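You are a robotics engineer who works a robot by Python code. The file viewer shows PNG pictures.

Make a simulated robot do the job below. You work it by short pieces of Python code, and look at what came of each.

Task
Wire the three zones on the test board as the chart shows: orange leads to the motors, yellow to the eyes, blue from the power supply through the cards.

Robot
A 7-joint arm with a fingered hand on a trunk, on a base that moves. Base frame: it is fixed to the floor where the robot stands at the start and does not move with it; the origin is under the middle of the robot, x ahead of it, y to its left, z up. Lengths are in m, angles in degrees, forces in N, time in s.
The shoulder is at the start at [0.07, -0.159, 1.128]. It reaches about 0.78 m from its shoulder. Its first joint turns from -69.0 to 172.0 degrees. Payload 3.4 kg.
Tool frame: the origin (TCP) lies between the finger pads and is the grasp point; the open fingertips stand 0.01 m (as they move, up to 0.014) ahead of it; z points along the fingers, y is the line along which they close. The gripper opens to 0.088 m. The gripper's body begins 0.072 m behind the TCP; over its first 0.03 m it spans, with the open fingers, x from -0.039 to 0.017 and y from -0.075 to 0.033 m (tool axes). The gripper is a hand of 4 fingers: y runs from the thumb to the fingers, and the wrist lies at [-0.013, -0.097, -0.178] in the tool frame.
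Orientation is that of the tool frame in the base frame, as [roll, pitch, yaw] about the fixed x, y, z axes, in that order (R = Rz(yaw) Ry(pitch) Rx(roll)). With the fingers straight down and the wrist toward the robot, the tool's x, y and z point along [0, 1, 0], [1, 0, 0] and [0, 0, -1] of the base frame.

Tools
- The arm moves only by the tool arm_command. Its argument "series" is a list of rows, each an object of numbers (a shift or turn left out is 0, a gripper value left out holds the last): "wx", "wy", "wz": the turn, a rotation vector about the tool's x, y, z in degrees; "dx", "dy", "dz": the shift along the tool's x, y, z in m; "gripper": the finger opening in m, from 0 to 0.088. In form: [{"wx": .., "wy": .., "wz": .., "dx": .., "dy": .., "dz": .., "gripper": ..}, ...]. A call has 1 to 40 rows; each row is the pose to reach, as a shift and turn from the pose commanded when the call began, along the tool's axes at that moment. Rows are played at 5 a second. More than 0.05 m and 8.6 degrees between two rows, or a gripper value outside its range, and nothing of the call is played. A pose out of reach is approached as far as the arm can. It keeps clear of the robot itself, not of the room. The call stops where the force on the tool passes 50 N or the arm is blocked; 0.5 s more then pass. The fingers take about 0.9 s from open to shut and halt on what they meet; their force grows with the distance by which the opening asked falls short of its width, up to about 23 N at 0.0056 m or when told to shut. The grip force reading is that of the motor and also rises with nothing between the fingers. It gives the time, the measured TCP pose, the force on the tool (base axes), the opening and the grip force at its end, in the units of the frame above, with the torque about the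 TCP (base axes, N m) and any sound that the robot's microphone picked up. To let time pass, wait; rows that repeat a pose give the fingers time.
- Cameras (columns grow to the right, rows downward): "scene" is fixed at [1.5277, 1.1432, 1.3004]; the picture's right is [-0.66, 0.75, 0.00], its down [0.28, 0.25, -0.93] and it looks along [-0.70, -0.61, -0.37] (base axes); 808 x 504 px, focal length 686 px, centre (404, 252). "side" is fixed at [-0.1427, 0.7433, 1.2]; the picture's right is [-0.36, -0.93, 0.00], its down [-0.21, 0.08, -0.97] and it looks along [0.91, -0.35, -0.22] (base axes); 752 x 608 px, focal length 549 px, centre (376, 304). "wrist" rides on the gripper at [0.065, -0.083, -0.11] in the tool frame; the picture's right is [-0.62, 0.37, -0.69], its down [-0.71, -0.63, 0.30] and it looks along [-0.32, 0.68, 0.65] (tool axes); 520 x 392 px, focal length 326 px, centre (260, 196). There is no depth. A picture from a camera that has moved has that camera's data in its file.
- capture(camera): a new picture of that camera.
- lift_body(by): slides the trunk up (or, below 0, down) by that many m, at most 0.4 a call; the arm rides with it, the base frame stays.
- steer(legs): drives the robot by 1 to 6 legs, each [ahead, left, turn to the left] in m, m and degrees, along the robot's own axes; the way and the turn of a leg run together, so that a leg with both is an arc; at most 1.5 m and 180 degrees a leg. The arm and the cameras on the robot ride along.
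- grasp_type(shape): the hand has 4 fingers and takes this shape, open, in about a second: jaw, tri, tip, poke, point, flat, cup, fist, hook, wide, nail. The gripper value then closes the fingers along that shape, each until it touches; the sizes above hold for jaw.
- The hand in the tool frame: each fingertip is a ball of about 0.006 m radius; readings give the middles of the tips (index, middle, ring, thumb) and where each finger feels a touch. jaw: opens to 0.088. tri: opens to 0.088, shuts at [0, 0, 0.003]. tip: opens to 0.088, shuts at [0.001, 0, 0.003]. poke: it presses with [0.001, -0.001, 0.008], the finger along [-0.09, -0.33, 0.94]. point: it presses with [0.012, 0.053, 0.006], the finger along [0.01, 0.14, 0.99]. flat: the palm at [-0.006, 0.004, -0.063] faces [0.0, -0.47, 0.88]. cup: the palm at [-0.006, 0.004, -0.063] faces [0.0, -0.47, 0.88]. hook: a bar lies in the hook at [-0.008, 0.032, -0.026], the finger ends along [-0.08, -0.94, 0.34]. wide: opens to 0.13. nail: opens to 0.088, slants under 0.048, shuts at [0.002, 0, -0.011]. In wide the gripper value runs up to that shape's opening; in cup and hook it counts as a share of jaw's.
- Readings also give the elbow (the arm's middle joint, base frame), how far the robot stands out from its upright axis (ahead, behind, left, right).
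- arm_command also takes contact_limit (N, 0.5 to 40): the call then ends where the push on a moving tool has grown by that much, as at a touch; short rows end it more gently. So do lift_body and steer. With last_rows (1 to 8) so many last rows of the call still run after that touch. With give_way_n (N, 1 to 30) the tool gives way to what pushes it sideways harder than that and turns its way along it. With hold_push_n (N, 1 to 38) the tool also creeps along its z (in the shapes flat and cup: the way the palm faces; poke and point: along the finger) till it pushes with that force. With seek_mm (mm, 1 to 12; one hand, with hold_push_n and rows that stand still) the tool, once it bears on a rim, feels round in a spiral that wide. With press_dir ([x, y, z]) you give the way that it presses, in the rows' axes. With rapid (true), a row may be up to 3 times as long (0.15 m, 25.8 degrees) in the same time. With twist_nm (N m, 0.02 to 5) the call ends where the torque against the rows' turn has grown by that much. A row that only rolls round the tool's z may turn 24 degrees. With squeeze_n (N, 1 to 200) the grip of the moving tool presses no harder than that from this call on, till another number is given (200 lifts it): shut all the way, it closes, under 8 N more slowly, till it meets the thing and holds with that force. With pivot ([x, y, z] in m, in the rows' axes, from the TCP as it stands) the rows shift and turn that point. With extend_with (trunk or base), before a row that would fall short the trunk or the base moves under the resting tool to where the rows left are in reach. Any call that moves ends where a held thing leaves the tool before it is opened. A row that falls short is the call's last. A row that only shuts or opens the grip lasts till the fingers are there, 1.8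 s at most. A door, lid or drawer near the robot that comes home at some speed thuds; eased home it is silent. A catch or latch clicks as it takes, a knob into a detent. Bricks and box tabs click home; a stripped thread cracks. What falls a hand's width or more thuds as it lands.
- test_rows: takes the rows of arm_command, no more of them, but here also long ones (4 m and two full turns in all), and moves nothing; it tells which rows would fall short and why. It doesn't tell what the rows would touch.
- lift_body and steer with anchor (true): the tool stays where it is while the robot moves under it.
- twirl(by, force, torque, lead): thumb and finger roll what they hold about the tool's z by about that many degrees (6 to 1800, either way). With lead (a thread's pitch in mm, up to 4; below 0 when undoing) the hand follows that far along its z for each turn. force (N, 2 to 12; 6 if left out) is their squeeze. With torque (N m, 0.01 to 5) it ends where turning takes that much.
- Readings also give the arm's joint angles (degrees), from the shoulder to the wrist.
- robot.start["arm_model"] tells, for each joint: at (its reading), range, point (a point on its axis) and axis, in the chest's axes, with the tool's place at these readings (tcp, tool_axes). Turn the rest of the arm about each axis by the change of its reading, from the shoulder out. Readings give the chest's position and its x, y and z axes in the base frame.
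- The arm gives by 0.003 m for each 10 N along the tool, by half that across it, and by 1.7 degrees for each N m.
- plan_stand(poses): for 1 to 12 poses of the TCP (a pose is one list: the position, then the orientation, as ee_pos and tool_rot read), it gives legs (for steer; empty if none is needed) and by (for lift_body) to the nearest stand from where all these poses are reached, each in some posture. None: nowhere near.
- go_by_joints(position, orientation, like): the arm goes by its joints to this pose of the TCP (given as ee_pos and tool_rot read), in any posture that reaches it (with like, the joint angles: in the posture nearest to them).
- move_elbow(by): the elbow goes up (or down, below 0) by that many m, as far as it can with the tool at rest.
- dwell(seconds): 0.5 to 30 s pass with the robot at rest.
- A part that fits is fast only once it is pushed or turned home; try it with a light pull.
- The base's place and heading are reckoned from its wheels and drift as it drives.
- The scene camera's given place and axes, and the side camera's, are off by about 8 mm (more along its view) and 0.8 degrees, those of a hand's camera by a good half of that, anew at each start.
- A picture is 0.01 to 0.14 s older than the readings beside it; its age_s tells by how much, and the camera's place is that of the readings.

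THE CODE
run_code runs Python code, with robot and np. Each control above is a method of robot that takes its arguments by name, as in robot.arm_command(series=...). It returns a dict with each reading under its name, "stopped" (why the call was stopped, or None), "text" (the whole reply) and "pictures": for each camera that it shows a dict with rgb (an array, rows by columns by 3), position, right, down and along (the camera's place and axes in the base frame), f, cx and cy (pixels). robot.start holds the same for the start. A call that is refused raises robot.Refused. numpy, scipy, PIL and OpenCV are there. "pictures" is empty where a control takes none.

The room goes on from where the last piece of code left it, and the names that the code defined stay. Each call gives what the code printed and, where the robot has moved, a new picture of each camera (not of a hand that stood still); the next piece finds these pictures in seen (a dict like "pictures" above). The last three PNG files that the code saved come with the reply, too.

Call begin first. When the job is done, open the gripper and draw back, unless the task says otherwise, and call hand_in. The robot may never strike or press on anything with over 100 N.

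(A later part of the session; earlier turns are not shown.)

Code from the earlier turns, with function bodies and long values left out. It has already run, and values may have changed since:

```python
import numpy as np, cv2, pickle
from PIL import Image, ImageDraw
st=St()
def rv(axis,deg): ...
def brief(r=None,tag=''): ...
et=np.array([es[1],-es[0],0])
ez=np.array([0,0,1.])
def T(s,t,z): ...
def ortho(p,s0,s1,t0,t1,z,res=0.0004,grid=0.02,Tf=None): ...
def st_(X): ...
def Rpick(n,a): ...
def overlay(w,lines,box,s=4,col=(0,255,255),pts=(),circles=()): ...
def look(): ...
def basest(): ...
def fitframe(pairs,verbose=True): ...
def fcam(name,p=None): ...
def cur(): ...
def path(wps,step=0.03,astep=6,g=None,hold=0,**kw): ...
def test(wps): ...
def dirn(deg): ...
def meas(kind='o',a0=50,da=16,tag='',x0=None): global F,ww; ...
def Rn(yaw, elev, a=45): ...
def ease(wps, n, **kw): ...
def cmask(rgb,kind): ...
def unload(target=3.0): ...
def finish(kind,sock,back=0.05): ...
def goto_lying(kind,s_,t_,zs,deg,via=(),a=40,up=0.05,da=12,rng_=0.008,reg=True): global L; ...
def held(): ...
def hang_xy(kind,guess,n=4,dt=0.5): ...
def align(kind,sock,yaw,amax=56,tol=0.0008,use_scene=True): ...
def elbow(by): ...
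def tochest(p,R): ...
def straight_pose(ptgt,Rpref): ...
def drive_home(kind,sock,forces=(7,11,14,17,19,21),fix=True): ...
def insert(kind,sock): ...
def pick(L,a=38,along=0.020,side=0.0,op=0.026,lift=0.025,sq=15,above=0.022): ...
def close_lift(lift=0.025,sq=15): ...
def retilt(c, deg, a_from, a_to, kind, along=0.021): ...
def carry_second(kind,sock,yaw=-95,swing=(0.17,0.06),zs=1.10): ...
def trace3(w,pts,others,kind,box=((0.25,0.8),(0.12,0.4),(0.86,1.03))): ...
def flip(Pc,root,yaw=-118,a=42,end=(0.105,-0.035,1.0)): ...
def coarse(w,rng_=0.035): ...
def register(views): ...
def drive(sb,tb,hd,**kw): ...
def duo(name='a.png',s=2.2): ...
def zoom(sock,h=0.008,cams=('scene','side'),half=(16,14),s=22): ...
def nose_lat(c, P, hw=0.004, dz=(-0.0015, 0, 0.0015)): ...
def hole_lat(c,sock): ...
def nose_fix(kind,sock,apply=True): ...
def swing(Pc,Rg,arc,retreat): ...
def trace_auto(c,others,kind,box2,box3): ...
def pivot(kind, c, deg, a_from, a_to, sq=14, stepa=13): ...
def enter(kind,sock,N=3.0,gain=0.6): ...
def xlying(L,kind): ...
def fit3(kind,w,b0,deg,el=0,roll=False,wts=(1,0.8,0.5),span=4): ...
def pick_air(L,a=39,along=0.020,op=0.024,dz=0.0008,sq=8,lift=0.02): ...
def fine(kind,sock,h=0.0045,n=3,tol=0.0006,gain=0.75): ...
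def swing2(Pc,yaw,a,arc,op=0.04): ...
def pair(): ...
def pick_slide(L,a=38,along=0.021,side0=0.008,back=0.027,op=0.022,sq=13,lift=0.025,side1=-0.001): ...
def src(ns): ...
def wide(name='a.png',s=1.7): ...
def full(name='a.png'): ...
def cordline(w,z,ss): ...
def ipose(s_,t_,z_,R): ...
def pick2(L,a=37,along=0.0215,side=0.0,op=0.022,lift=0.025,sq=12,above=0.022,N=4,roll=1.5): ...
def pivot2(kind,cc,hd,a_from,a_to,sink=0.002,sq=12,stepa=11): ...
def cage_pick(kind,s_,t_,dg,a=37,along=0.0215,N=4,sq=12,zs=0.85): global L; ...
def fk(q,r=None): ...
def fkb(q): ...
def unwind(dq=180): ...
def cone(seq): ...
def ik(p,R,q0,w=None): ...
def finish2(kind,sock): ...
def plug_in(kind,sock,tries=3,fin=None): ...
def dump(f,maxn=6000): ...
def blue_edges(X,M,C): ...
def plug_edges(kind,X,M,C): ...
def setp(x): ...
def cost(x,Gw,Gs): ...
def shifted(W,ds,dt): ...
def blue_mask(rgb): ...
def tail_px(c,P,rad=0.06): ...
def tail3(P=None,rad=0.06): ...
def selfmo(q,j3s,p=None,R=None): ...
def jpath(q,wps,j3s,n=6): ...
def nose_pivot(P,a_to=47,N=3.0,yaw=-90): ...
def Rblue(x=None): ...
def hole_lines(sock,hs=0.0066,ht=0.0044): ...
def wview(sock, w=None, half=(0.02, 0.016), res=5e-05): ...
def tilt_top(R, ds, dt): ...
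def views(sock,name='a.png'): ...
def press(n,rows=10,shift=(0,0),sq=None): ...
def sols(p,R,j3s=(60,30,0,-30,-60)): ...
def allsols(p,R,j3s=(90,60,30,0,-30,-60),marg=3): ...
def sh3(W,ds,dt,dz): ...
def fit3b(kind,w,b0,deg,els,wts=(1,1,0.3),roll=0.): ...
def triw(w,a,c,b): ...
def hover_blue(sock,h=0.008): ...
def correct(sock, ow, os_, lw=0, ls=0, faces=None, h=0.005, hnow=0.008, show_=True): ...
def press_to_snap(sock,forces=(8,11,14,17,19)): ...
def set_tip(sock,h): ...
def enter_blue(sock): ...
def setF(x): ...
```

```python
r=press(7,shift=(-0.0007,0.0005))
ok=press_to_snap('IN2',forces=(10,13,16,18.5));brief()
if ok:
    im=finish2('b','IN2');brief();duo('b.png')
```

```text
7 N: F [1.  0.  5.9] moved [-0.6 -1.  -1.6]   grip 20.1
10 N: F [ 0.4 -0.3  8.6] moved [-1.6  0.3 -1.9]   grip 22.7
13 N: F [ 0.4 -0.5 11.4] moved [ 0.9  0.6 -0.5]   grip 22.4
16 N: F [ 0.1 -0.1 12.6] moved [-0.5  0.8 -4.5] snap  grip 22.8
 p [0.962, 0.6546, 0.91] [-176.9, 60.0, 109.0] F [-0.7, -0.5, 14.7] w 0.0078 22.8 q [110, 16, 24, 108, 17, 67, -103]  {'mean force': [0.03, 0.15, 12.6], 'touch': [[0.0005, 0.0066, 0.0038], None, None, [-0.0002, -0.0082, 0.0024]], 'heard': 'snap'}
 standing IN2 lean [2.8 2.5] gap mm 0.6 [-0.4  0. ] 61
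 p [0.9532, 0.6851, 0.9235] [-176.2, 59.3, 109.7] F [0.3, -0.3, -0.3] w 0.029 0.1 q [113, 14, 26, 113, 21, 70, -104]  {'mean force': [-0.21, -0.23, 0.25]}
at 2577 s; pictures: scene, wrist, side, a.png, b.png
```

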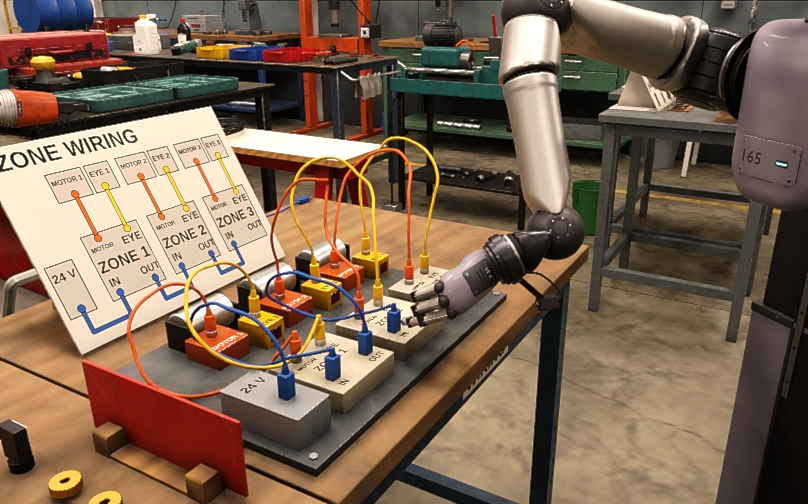

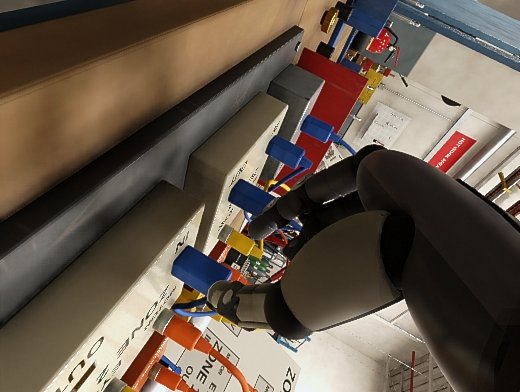

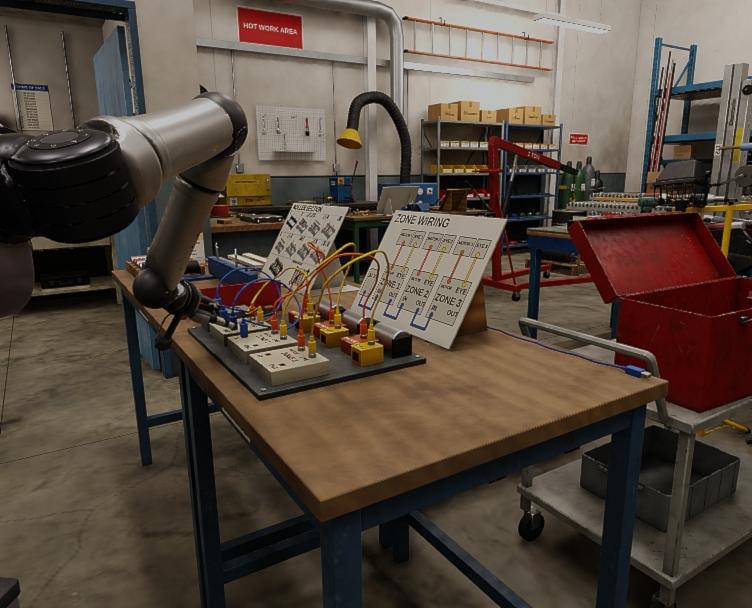

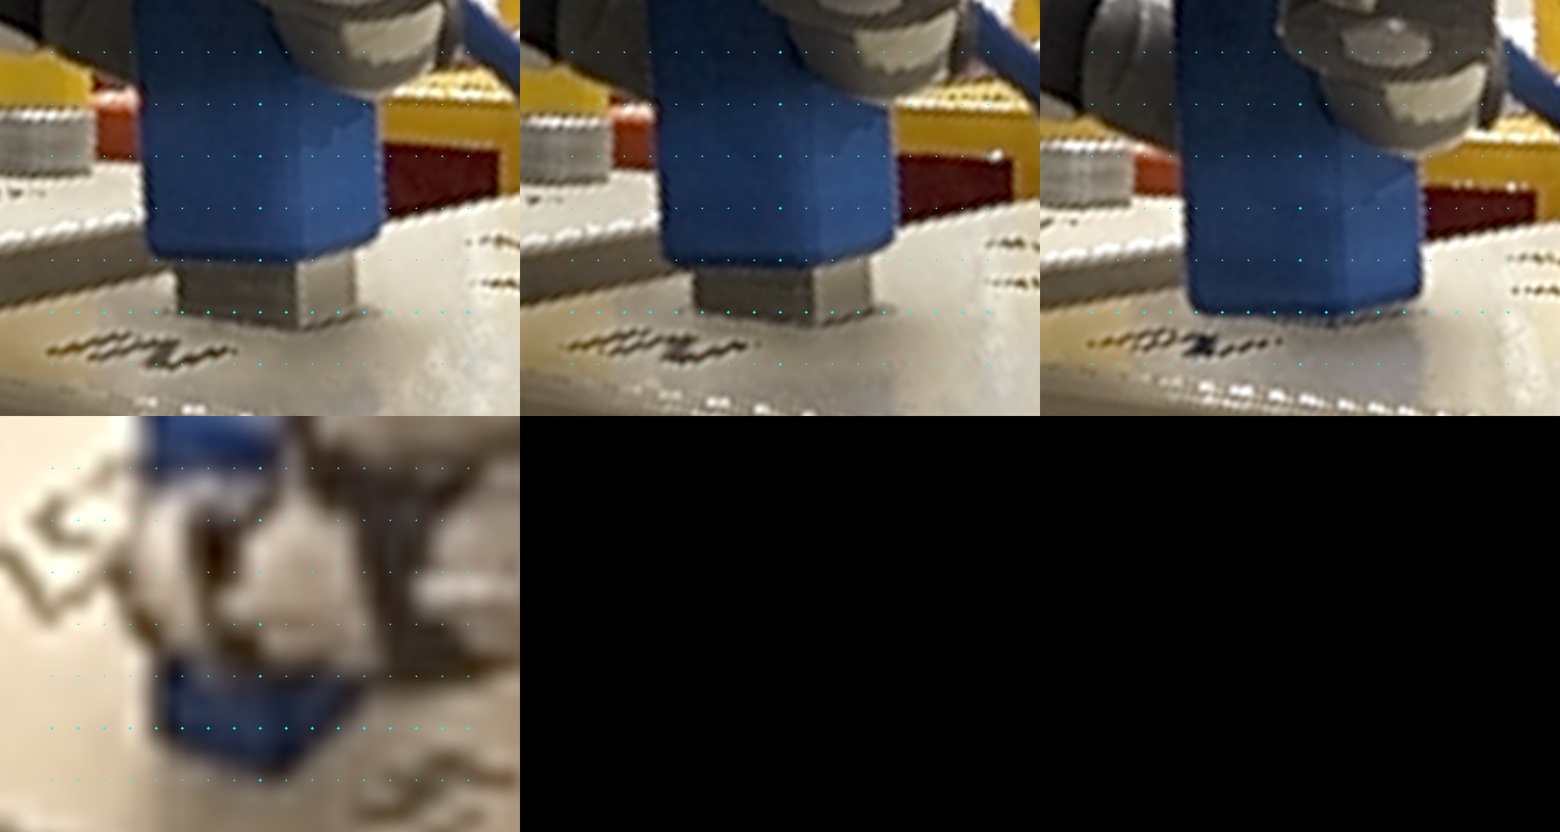

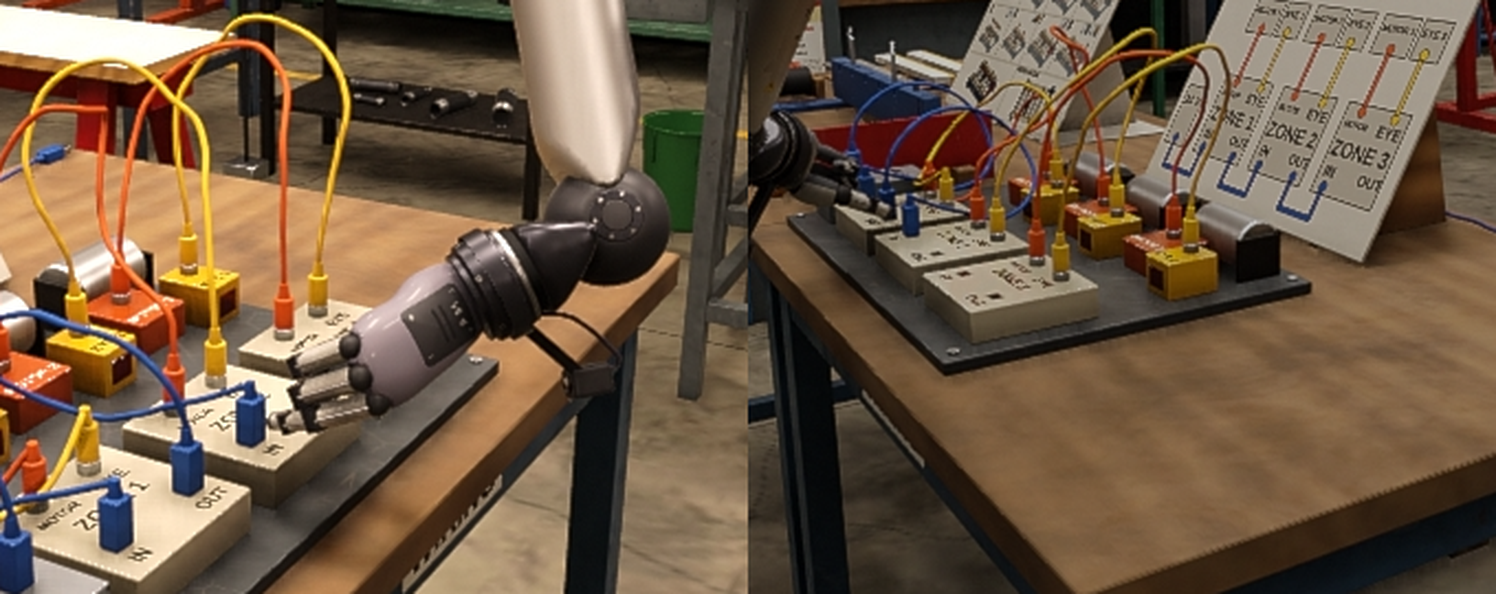

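```python
p,R=cur()
W=[(p-0.025*et+0.02*ez,R),(p-0.04*et+0.06*ez,R),(T(0.54,0.005,1.05),Rn(-90,-80,45)),(T(0.50,0.01,1.08),Rpick(dirn(-100),95)),(T(0.36,0.0,1.12),Rpick(dirn(-95),80))];tx=test(W);print(tx)
if tx=='ok': path(W,hold=1);brief()
c=fcam('side');c2=fcam('scene')
def onzc(c,u,v,z):
    d=np.array(c['along'])+np.array(c['right'])*(u-c['cx'])/c['f']+np.array(c['down'])*(v-c['cy'])/c['f'];return st_(np.array(c['position'])+d*(z-c['position'][2])/d[2])
print('side cam',np.round(st_(c['position']),3),'origin',np.round(st_(np.zeros(3)),3))
for nm,u,v,z in(('corner back',667,381,0.85),('plug near',634,371,0.857),('cable',560,349,0.853),('cable',495,329,0.853),('chart support back corner',487,331,0.85),('chart front corner',451,349,0.85),('wheel',531,541,0)):
    print(nm,np.round(onzc(c,u,v,z),3))
Image.fromarray(overlay(c,[],(440,190,752,608),3)).save('a.png')
```

```text
ok
 p [0.7713, 0.6884, 1.1177] [179.9, -9.9, 109.6] F [0.0, -0.2, 0.4] w 0.029 0.0 q [170, -5, -31, 127, 59, -59, -106]  
side cam [-0.53  -0.25   1.205] origin [-0.561  0.474  0.   ]
corner back [-0.022  0.657  0.85 ]
plug near [0.029 0.637 0.857]
cable [0.199 0.641 0.853]
cable [0.388 0.638 0.853]
chart support back corner [0.393 0.618 0.85 ]
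chart front corner [0.332 0.46  0.85 ]
wheel [0.59  1.035 0.   ]
at 2583 s; pictures: scene, wrist, side, a.png
```

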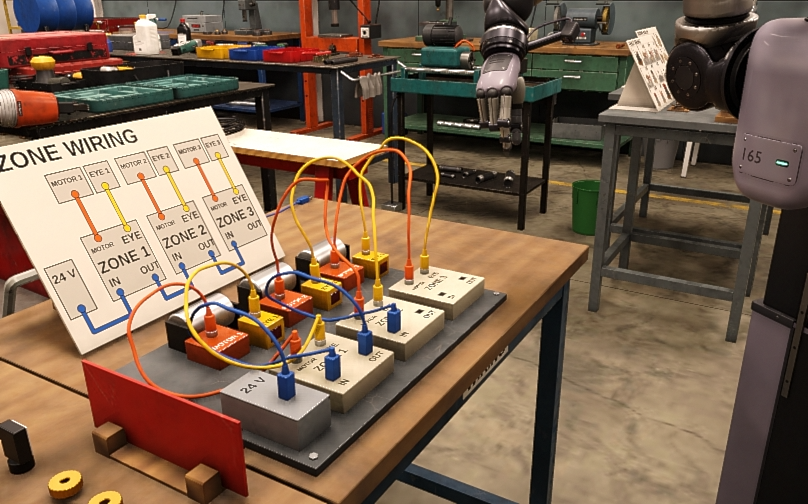

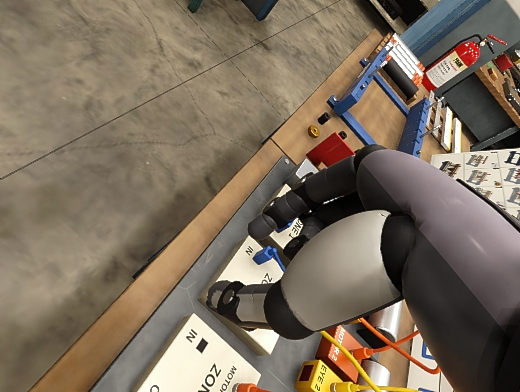

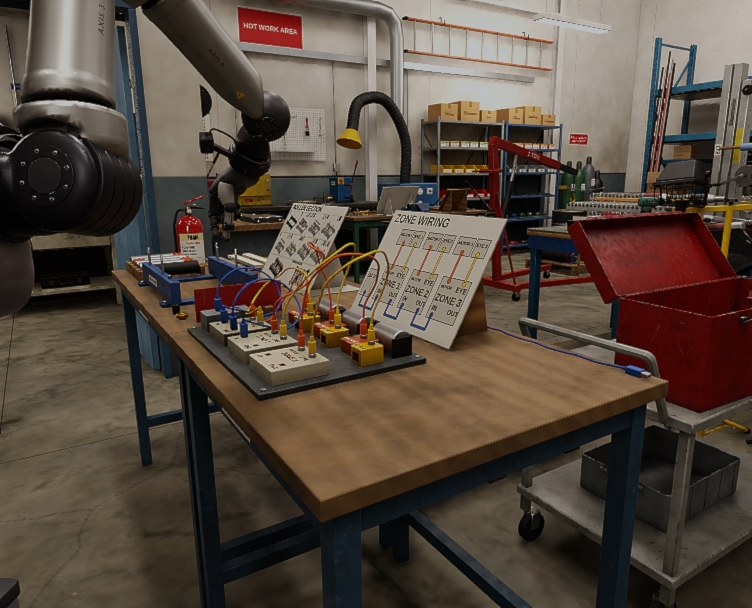

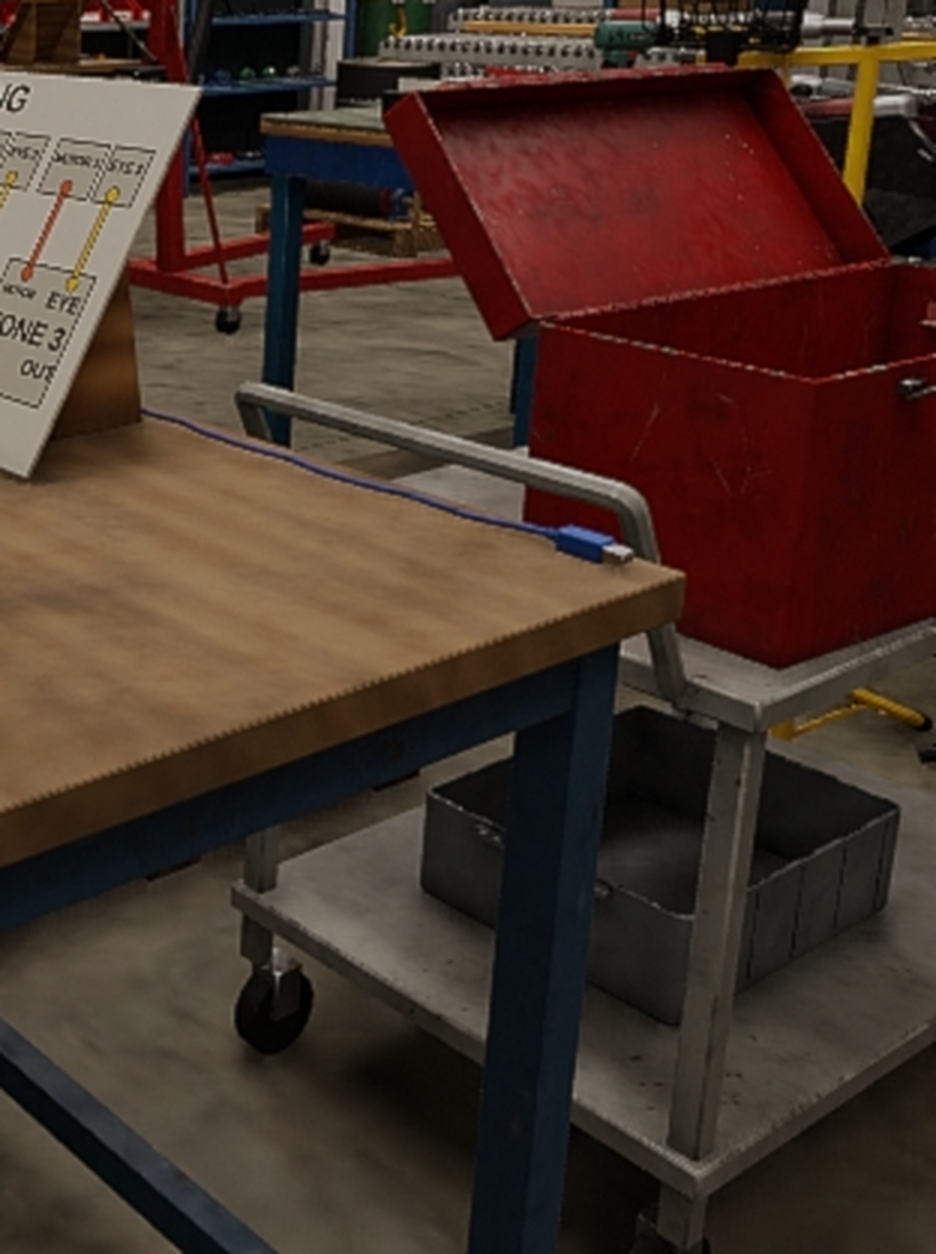

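```python
def asif(W,sb,tb,hd,dz=0):
    b=basest();Q=rv(ez,b[2]-hd);c0=T(b[0],b[1],0);c1=T(sb,tb,0)
    return [(c0+Q@(p-c1)-dz*ez,Q@R) for p,R in W]
print(st.r['stands out'],basest())
Rp=Rpick(dirn(180),42)
S=[(T(0.05,0.62,1.02),Rpick(dirn(180),55)),(T(0.09,0.637,0.91),Rp),(T(0.04,0.637,0.857),Rp),(T(0.035,0.625,0.95),Rn(-178,6,42)),(T(0.03,0.605,1.03),Rn(-170,12,42)),(T(0.04,0.595,1.18),Rn(-145,35,42)),(T(0.08,0.55,1.32),Rn(-120,52,42)),(T(0.13,0.50,1.335),Rn(-105,52,42)),(T(0.13,0.33,1.29),Rn(-95,45,42)),(T(0.13,0.18,1.15),Rn(-90,25,42)),(T(0.13,0.09,0.98),Rn(-90,5,50)),(T(0.13,0.075,0.857),Rn(-90,0,55))]
for sb in(-0.40,-0.46):
  for tb in(0.2,0.3,0.4):
    for hd in(0,25,50):
        print(sb,tb,hd,test(asif(S,sb,tb,hd))[:130].strip())
```

```text
[0.428, 0.239, 0.247, 0.346] (np.float64(0.1744849337140326), np.float64(-0.3776218353307618), np.float64(-36.82824692465047))
-0.4 0.2 0 would fall short: row 1, 2, 3, 4, 5, 6, 7, 8, 9 (row 1: joint 6 at its end (1 is at the shoulder); short by 0.039 m and 8.0 degree
-0.4 0.2 25 would fall short: row 1, 2, 3, 4, 5, 6, 7, 8, 9, 10 (row 1: joint 6 at its end (1 is at the shoulder); short by 0.035 m and 3.0 de
-0.4 0.2 50 would fall short: row 1, 2, 3, 4, 5, 6, 7, 8, 9, 10 (row 1: joint 1, 6 at its end (1 is at the shoulder); short by 0.068 m and 3.0
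-0.4 0.3 0 would fall short: row 2, 3, 4, 5, 6, 7, 8, 9 (row 2: joint 6 at its end (1 is at the shoulder); short by 0.099 m and 11.0 degrees;
-0.4 0.3 25 would fall short: row 2, 3, 4, 5, 6, 7, 8, 9, 12 (row 2: joint 6 at its end (1 is at the shoulder); short by 0.066 m and 7.0 degre
-0.4 0.3 50 would fall short: row 2, 3, 4, 5, 6, 7, 8, 9, 10, 12 (row 2: joint 1, 6 at its end (1 is at the shoulder); short by 0.085 m and 10
-0.4 0.4 0 would fall short: row 2, 3, 11, 12 (row 2: joint 6 at its end (1 is at the shoulder); short by 0.047 m and 5.0 degrees; the last p
-0.4 0.4 25 would fall short: row 2 (row 2: joint 6 at its end (1 is at the shoulder); short by 0.005 m and 1.0 degrees; another posture of th
-0.4 0.4 50 would fall short: row 2, 6, 7, 8, 9, 12 (row 2: joint 6 at its end (1 is at the shoulder); short by 0.006 m and 1.0 degrees; anoth
-0.46 0.2 0 would fall short: row 1, 2, 3, 4, 5, 6, 7, 8, 9 (row 1: joint 6 at its end (1 is at the shoulder); short by 0.073 m and 14.0 degre
-0.46 0.2 25 would fall short: row 1, 2, 3, 4, 5, 6, 7, 8, 9 (row 1: joint 6 at its end (1 is at the shoulder); short by 0.077 m and 6.0 degree
-0.46 0.2 50 would fall short: row 1, 2, 3, 4, 5, 6, 7, 8, 9, 10 (row 1: joint 1, 6 at its end (1 is at the shoulder); short by 0.105 m and 5.0
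-0.46 0.3 0 would fall short: row 1, 2, 3, 4, 5, 6, 7, 8, 9 (row 1: joint 6 at its end (1 is at the shoulder); short by 0.03 m and 7.0 degrees
-0.46 0.3 25 would fall short: row 1, 2, 3, 4, 5, 6, 7, 8, 9 (row 1: joint 6 at its end (1 is at the shoulder); short by 0.013 m and 1.0 degree
-0.46 0.3 50 would fall short: row 1, 2, 3, 4, 5, 6, 7, 8, 9, 10 (row 1: joint 6 at its end (1 is at the shoulder); short by 0.028 m and 1.0 de
-0.46 0.4 0 would fall short: row 1, 2, 3, 4, 5, 6, 7, 8, 11, 12 (row 1: joint 6 at its end (1 is at the shoulder); short by 0.005 m and 1.0 d
-0.46 0.4 25 would fall short: row 2, 3, 4, 5, 6 (row 2: joint 6 at its end (1 is at the shoulder); short by 0.067 m and 7.0 degrees; another p
-0.46 0.4 50 would fall short: row 2, 3, 4, 5, 6, 7, 8, 9 (row 2: joint 6 at its end (1 is at the shoulder); short by 0.06 m and 7.0 degrees; a
at 2583 s; pictures: scene, wrist, side
```

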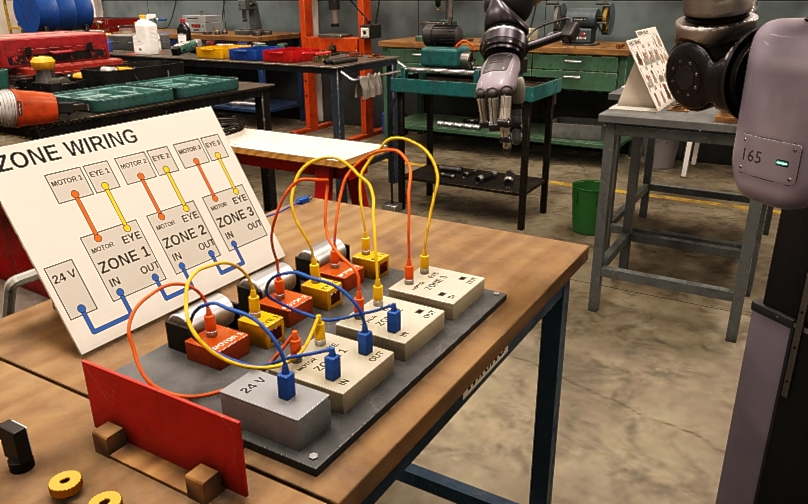

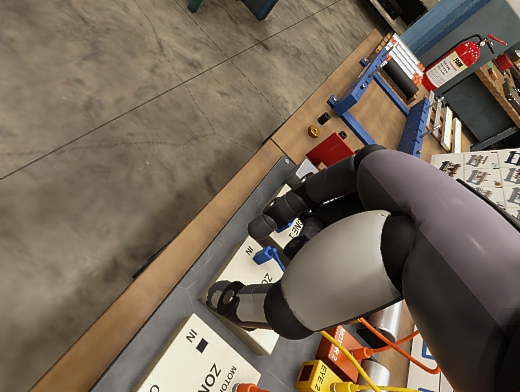

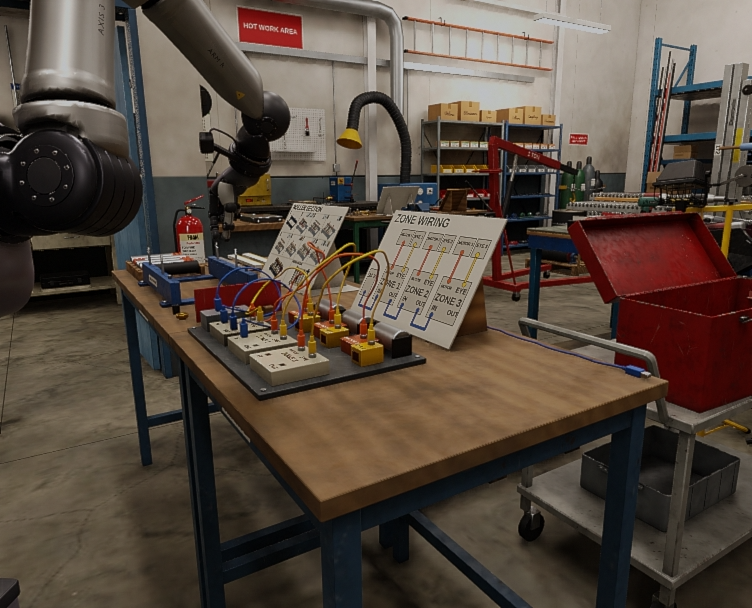

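```python
print(robot.start['stands out'])
Rp=Rpick(dirn(180),46)
S[1]=(T(0.075,0.637,0.91),Rp);S[2]=(T(0.045,0.637,0.857),Rp)
for sb in(-0.40,-0.43):
  for tb in(0.42,0.48,0.54):
    for hd in(0,12,25):
        t1=test(asif(S[:8],sb,tb,hd))[:90].strip();t2=test(asif(S[:8],sb,tb,hd)+asif(S[8:],sb,tb-0.15,hd))[:90].strip() if t1=='ok' else ''
        print(sb,tb,hd,t1,'|',t2)
```

```text
[0.653, 0.225, 0.222, 0.222]
-0.4 0.42 0 would fall short: row 2, 3 (row 2: joint 6 at its end (1 is at the shoulder); short by 0.0 | 
-0.4 0.42 12 ok | would fall short: row 12 (row 12: the arm would meet the robot's body; short by 0.066 m an
-0.4 0.42 25 ok | would fall short: row 12 (row 12: the arm would meet the robot's body; short by 0.047 m an
-0.4 0.48 0 ok | would fall short: row 11, 12 (row 11: the arm would meet the robot's body; short by 0.07 m
-0.4 0.48 12 ok | would fall short: row 11, 12 (row 11: the arm would meet the robot's body; short by 0.025
-0.4 0.48 25 ok | would fall short: row 12 (row 12: the arm would meet the robot's body; short by 0.116 m an
-0.4 0.54 0 ok | would fall short: row 11, 12 (row 11: the arm would meet the robot's body; short by 0.119
-0.4 0.54 12 ok | would fall short: row 11, 12 (row 11: the arm would meet the robot's body; short by 0.071
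-0.4 0.54 25 ok | would fall short: row 11, 12 (row 11: the arm would meet the robot's body; short by 0.043
-0.43 0.42 0 would fall short: row 2, 3, 4, 5 (row 2: joint 6 at its end (1 is at the shoulder); short | 
-0.43 0.42 12 would fall short: row 2, 3 (row 2: joint 6 at its end (1 is at the shoulder); short by 0.0 | 
-0.43 0.42 25 ok | ok
-0.43 0.48 0 would fall short: row 2, 3, 4 (row 2: joint 6 at its end (1 is at the shoulder); short by | 
-0.43 0.48 12 ok | would fall short: row 11, 12 (row 11: the arm would meet the robot's body; short by 0.009
-0.43 0.48 25 ok | would fall short: row 12 (row 12: the arm would meet the robot's body; short by 0.057 m an
-0.43 0.54 0 would fall short: row 2, 3 (row 2: the arm is stretched; short by 0.027 m and 2.0 degrees; | 
-0.43 0.54 12 ok | would fall short: row 11, 12 (row 11: the arm would meet the robot's body; short by 0.06 m
-0.43 0.54 25 ok | would fall short: row 11, 12 (row 11: the arm would meet the robot's body; short by 0.006
at 2583 s; pictures: scene, wrist, side
```

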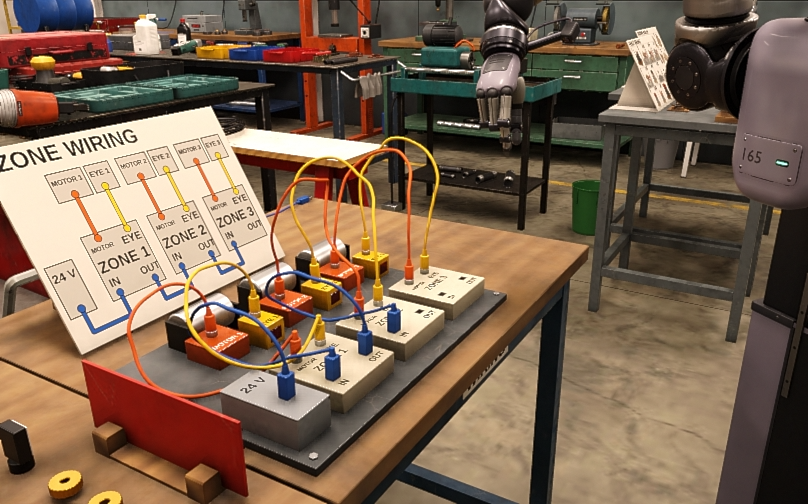

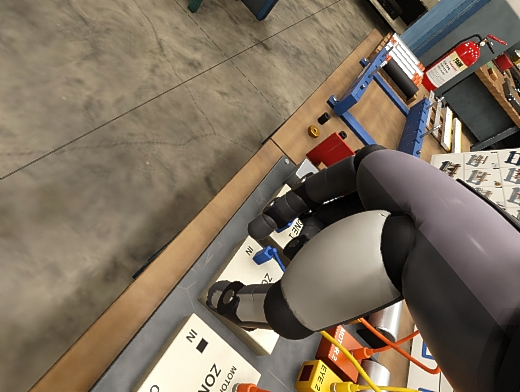

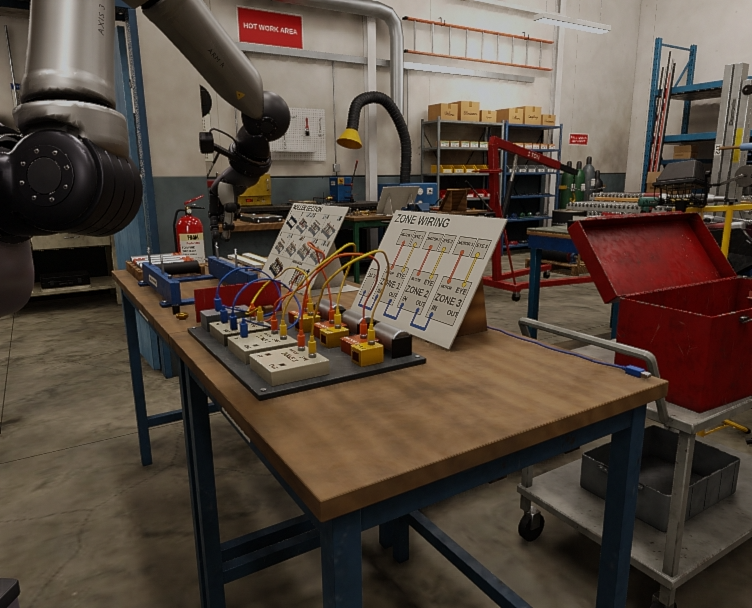

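```python
r=drive(-0.37,-0.42,0)
if not r['stopped']:
    r=drive(-0.385,0.47,15)
brief();print(np.round(st_(cur()[0]),3))
```

```text
base [-0.369 -0.419 -1.028] None
base [-0.404  0.449 14.672] None
 p [0.5711, 0.0706, 1.1188] [180.0, -10.0, 160.9] F [-1.1, 0.2, 0.9] w 0.029 0.1 q [170, -5, -30, 127, 59, -59, -106]  
[0.01  0.548 1.119]
at 2594 s; pictures: scene, wrist, side
```

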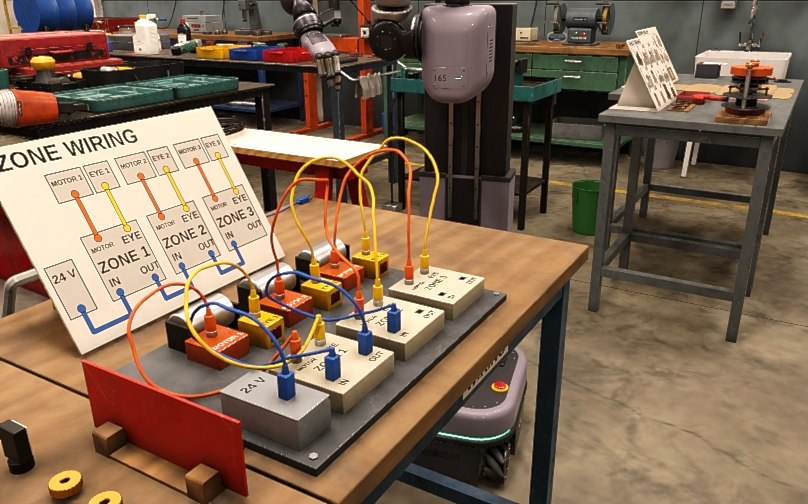

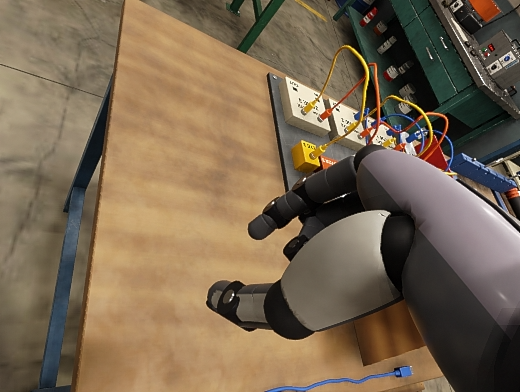

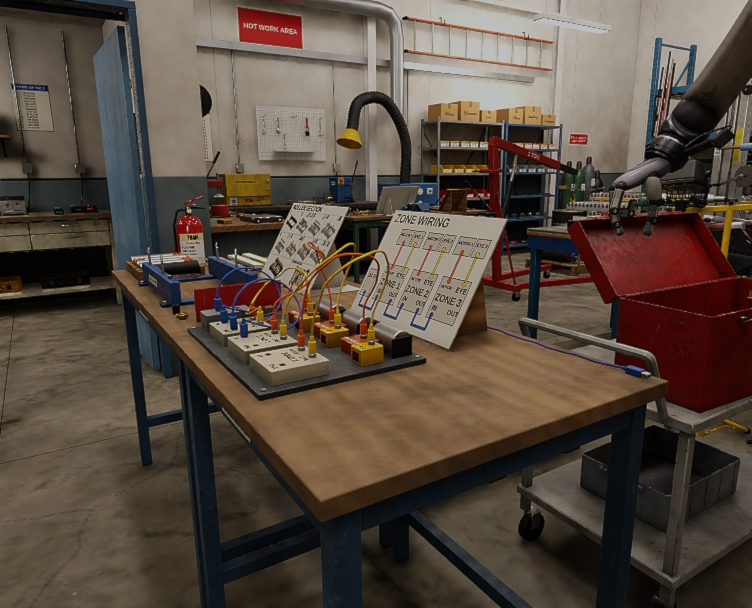

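```python
w=look();a=ortho(w,-0.08,0.60,-0.08,0.72,0.85,0.0008,0.05);Image.fromarray(a).save('a.png')
b=ortho(w,0.28,0.50,0.0,0.20,0.89,0.0003,0.02);Image.fromarray(b).save('b.png');dump(coarse);dump(fitframe)
```

```text
coarse ('w', 'rng_') (0.035,)

lis0 ->best; 
TPL .items ()0 get_iter for_iter unpack_se ->k, tm; 
k None 2 binary_sl ('tZ', 'bM', 'bE', 't2') contains_ pop_jump_ jump_back 
PATCH k binary_su ->P; 
np .linalg .norm T P None 3 binary_sl ()0 w 'position' binary_su - ()1 0.42 bool(>) pop_jump_ jump_back 
patchimg w, P rng_ ()3 unpack_se ->im, ok; 
im pop_jump_ jump_back 
cv2 .matchTemplate cv2 .GaussianBlur im (0, 0) 1.5 ()3 cv2 .GaussianBlur tm (0, 0) 1.8 ()3 cv2 .TM_CCOEFF_NORMED ()3 ->sc_; np .unravel_index np .argmax sc_ ()1 sc_ .shape ()2 unpack_se ->j, i; 
sc_, j i tup2 binary_su 0.7 bool(>) pop_jump_ jump_back ok, j j, tm .shape 0 binary_su + sli2 i, i tm .shape 1 binary_su + sli2 tup2 binary_su .mean ()0 0.9 bool(>) pop_jump_ jump_back 
np .array P None 3 binary_sl ()1 ->a, best; .append a, a np .array i, sc_ .shape 1 binary_su 1 - 2 / - PRES * j, sc_ .shape 0 binary_su 1 - 2 / - PRES * 0 lis3 ()1 + tup2 ()1 pop_top jump_back 
end_for pop_top 
best return_va 
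fitframe ('pairs', 'verbose') (True,)

np .array pairs get_iter a b swap lis0 swap get_iter for_iter unpack_se ->a, b; a None 2 binary_sl list_appe jump_back end_for pop_top swap ->b; ->a; ()1 ->A; np .array pairs get_iter a b swap lis0 swap get_iter for_iter unpack_se ->a, b; b None 2 binary_sl list_appe jump_back end_for pop_top swap ->b; ->a; ()1 ->B; 
A .mean 0 ()1 ->c; 
A B c tup3 <code object f at 0x561371ef32b0, file "code31", line 5> make_func set_funct ->f; 
least_squares f np .zeros 3 ()1 'soft_l1' ('loss',) ()3 ->o, o; .x ->x; 
verbose to_bool pop_jump_ print 'frame shift mm' np .round x None 2 binary_sl 1000 * 1 ()2 'deg' round np .degrees x 2 binary_su ()1 2 ()2 'n' len A ()1 'rms mm' round np .sqrt np .mean o .fun None -1 binary_sl 2 ** ()1 ()1 0.6 * 2 ()2 ()8 pop_top 
setframe x 0 binary_su x 1 binary_su np .degrees x 2 binary_su ()1 c ()4 pop_top return_co swap pop_top 
swap ->b; ->a; reraise swap pop_top swap ->b; ->a; reraise 
    
    x 2 binary_su ->th; np .array np .cos th ()1 np .sin th ()1 lis2 np .sin th ()1 unary_neg np .cos th ()1 lis2 lis2 ()1 ->Rm; 
    np .r_ A c - Rm .T @ c + x None 2 binary_sl + B - .ravel ()0 0.0006 / x 2 binary_su 0.03 / tup2 binary_su return_va
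at 2594 s; pictures: a.png, b.png
```

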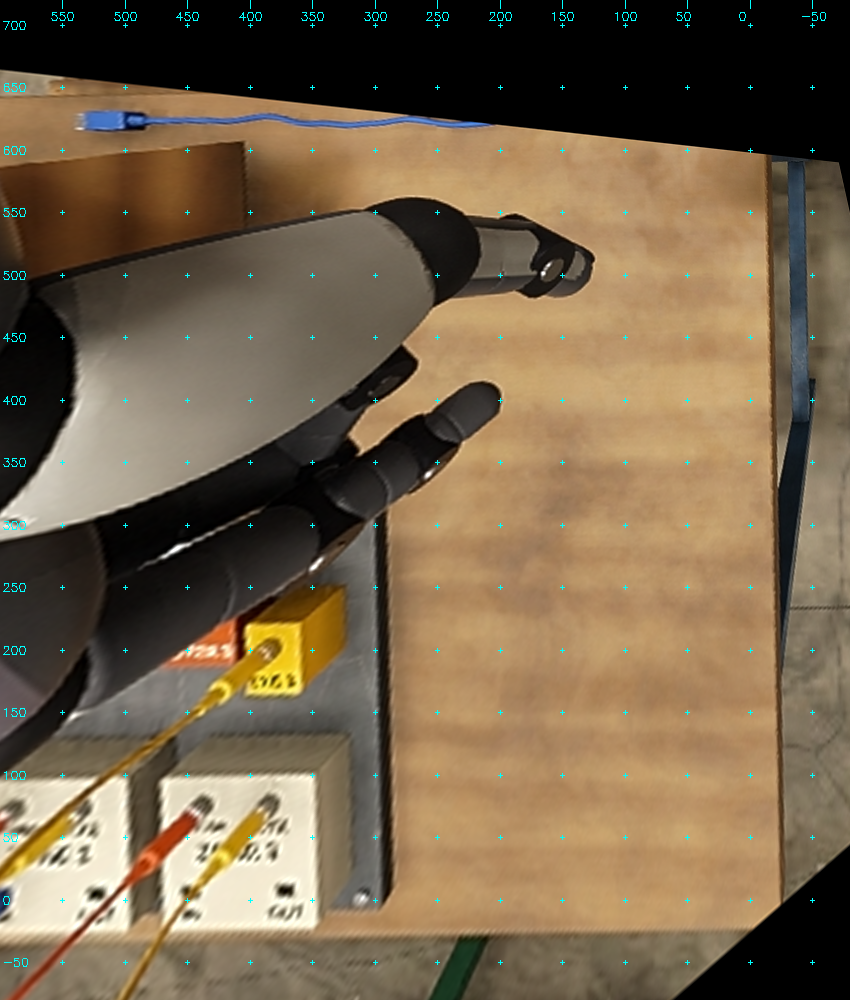

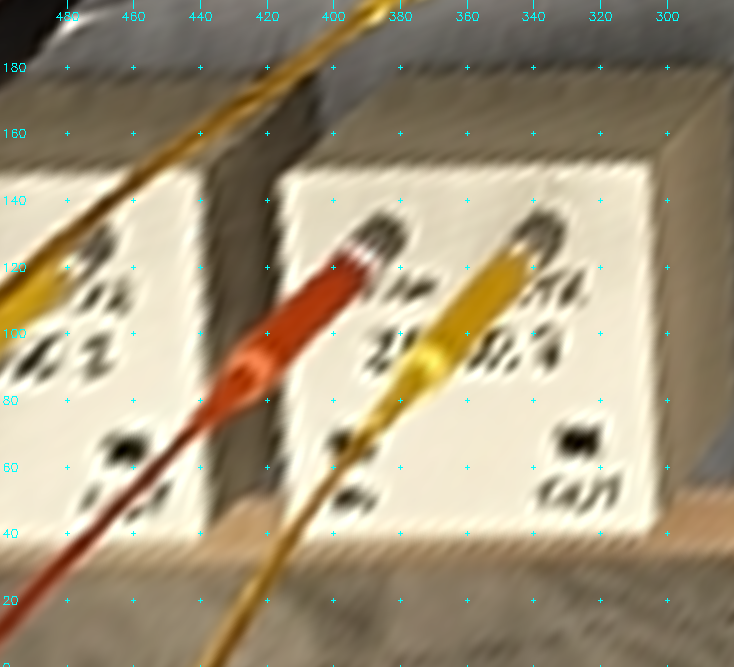

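```python
fitframe([(np.array([0.330,0.081,0.89]),np.array([0.3265,0.068,0.89])),(np.array([0.465,0.081,0.89]),np.array([0.462,0.0657,0.89])),(np.array([-0.022,0.60,0.85]),np.array([-0.0175,0.592,0.85]))]);print(np.round(basest(),3))
L=goto_lying('b',0.031,0.637,0.85,180,via=[(T(0.04,0.60,1.03),Rpick(dirn(-172),62))],a=48,reg=False,rng_=0.012);brief()
if L: Image.fromarray(L['im']).save('a.png')
```

```text
frame shift mm [ -0.7 -12.1] deg 0.85 n 3 rms mm 0.17
[-0.407  0.451 13.82 ]
lying [ 33.7 637.5 178.1   0.2   0.1   0.6] score 79
 p [0.6604, 0.0117, 0.9111] [-179.8, -41.8, -165.0] F [0.6, -1.0, 0.0] w 0.029 0.1 q [97, 23, -16, 49, 38, -99, -104]  {'mean force': [0.23, 0.15, 0.0]}
at 2597 s; pictures: scene, wrist, side, a.png
```

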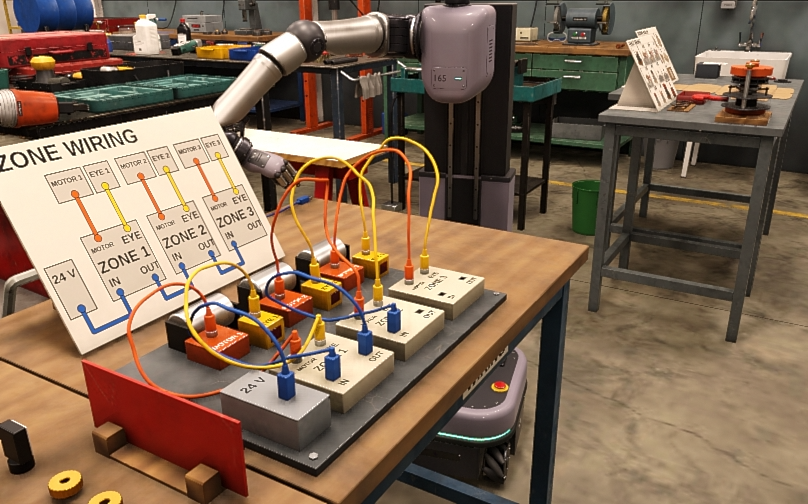

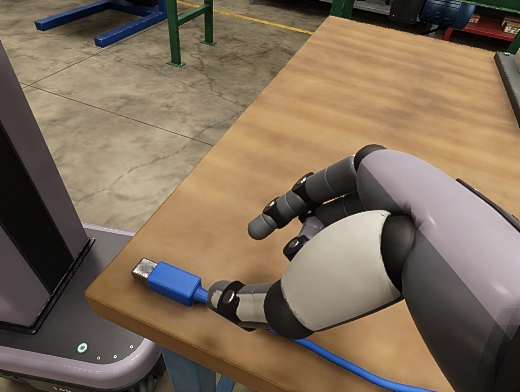

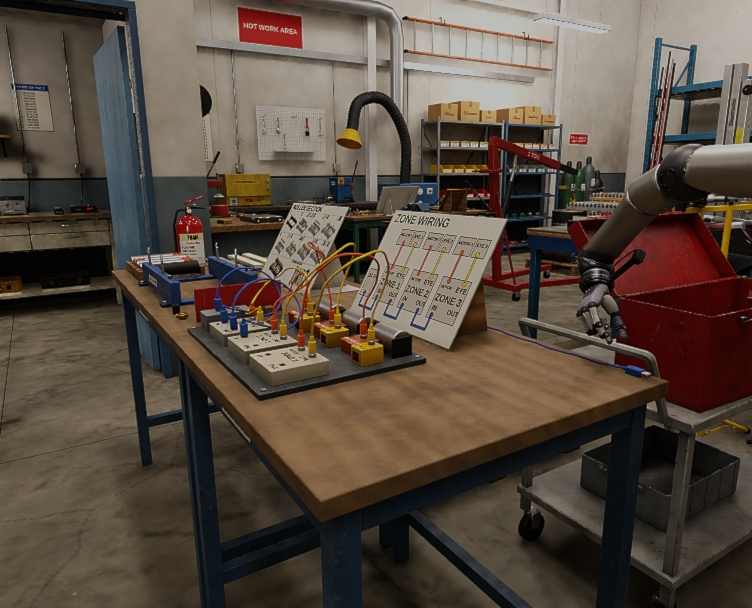

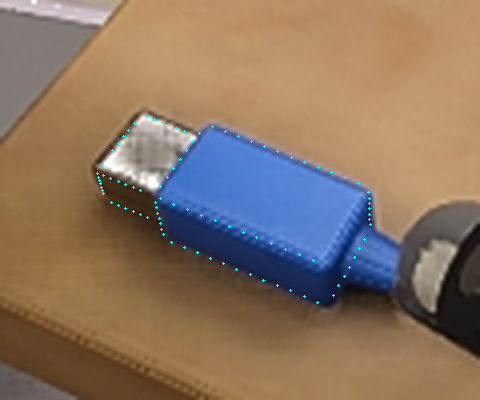

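```python
ok=pick_air(L,a=43,along=0.020,op=0.022,dz=0.0002,sq=10,lift=0.02);print(ok);brief()
if ok:
    im=meas('b',a0=45)
    S=[(T(0.033,0.622,0.95),Rn(-178,6,46)),(T(0.03,0.605,1.03),Rn(-170,12,46)),(T(0.035,0.598,1.12),Rn(-155,26,46)),(T(0.04,0.595,1.18),Rn(-145,35,46)),(T(0.07,0.56,1.28),Rn(-128,48,46)),(T(0.12,0.51,1.32),Rn(-108,52,46))]
    print(test(S))
```

```text
stopped in row 8: the force on the tool changed by as much as was asked; the commanded pose now lies on the row's line, as far along as the tool got [[-0.0012 -0.0158  0.0018]
 [-0.0003  0.0172  0.0012]] [None, None, None, [-0.0044, -0.0188, 0.0105]]
lifted 0.0112 4.6 [[-0.0003, 0.0069, 0.003], None, None, [-0.0006, -0.007, 0.002]]
True
 p [0.6262, 0.0017, 0.8784] [179.9, -47.0, -162.8] F [0.2, -0.5, 0.4] w 0.0112 4.6 q [91, 22, -16, 50, 39, -99, -107]  {'mean force': [-0.08, 0.36, -0.37], 'touch': [[-0.0003, 0.0069, 0.003], None, None, [-0.0006, -0.007, 0.002]]}
 [43.7  0.6 -0.6 20.4 -1.7  1. ] 75 tip [0.0066 0.6361 0.8763] n s,t,z [-0.999  0.044  0.012]
ok
at 2606 s; pictures: scene, wrist, side
```

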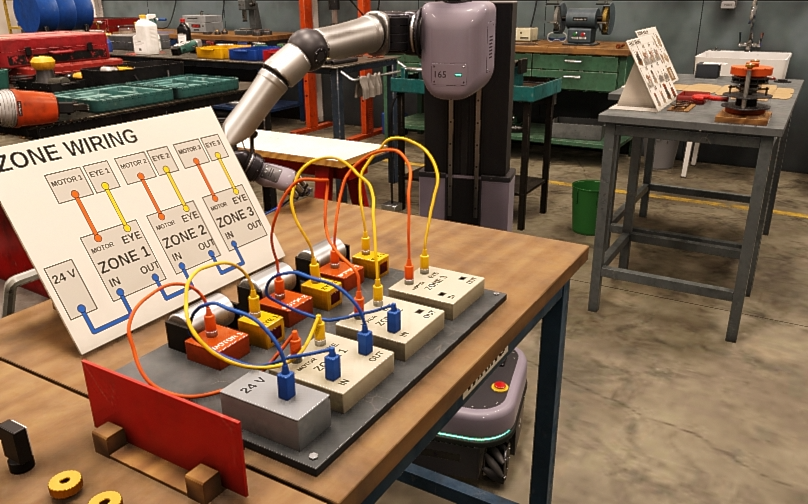

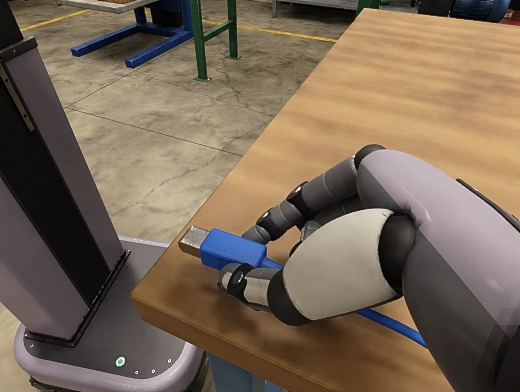

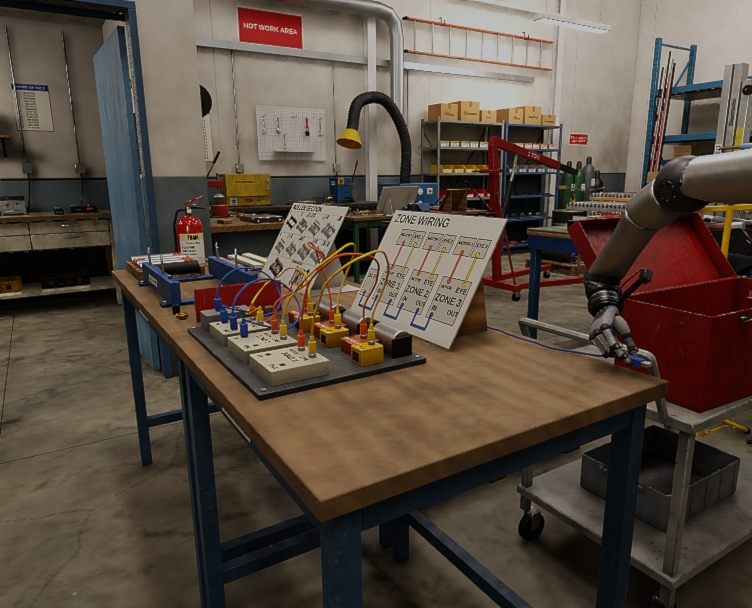

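```python
r=ease(S[:4],32,hold=1);brief();print(np.round(st_(cur()[0]),3))
Image.fromarray(overlay(fcam('side'),[],(430,120,752,430),3.5)).save('b.png')
```

```text
p [0.6143, 0.0434, 1.181] [178.3, -79.1, 162.3] F [0.3, -1.4, -0.3] w 0.0113 4.4 q [144, 38, -15, 84, 42, -103, -50]  {'touch': [[0.0001, 0.008, 0.003], None, None, [0.0008, -0.0076, 0.0015]]}
[0.04  0.595 1.18 ]
Traceback (most recent call last):
  File "code384", line 3, in <module>
    Image.fromarray(overlay(fcam('side'),[],(430,120,752,430),3.5)).save('b.png')
                    ~~~~~~~^^^^^^^^^^^^^^^^^^^^^^^^^^^^^^^^^^^^^^^
  File "code18", line 23, in overlay
    im=np.ascontiguousarray(np.array(Image.fromarray(w['rgb']).crop(box).resize(((box[2]-box[0])*s,(box[3]-box[1])*s),Image.LANCZOS)))
                                     ~~~~~~~~~~~~~~~~~~~~~~~~~~~~~~~~~~~~~~~~~~^^^^^^^^^^^^^^^^^^^^^^^^^^^^^^^^^^^^^^^^^^^^^^^^^^^^^
TypeError: 'float' object cannot be interpreted as an integer
at 2612 s; pictures: scene, wrist, side
```

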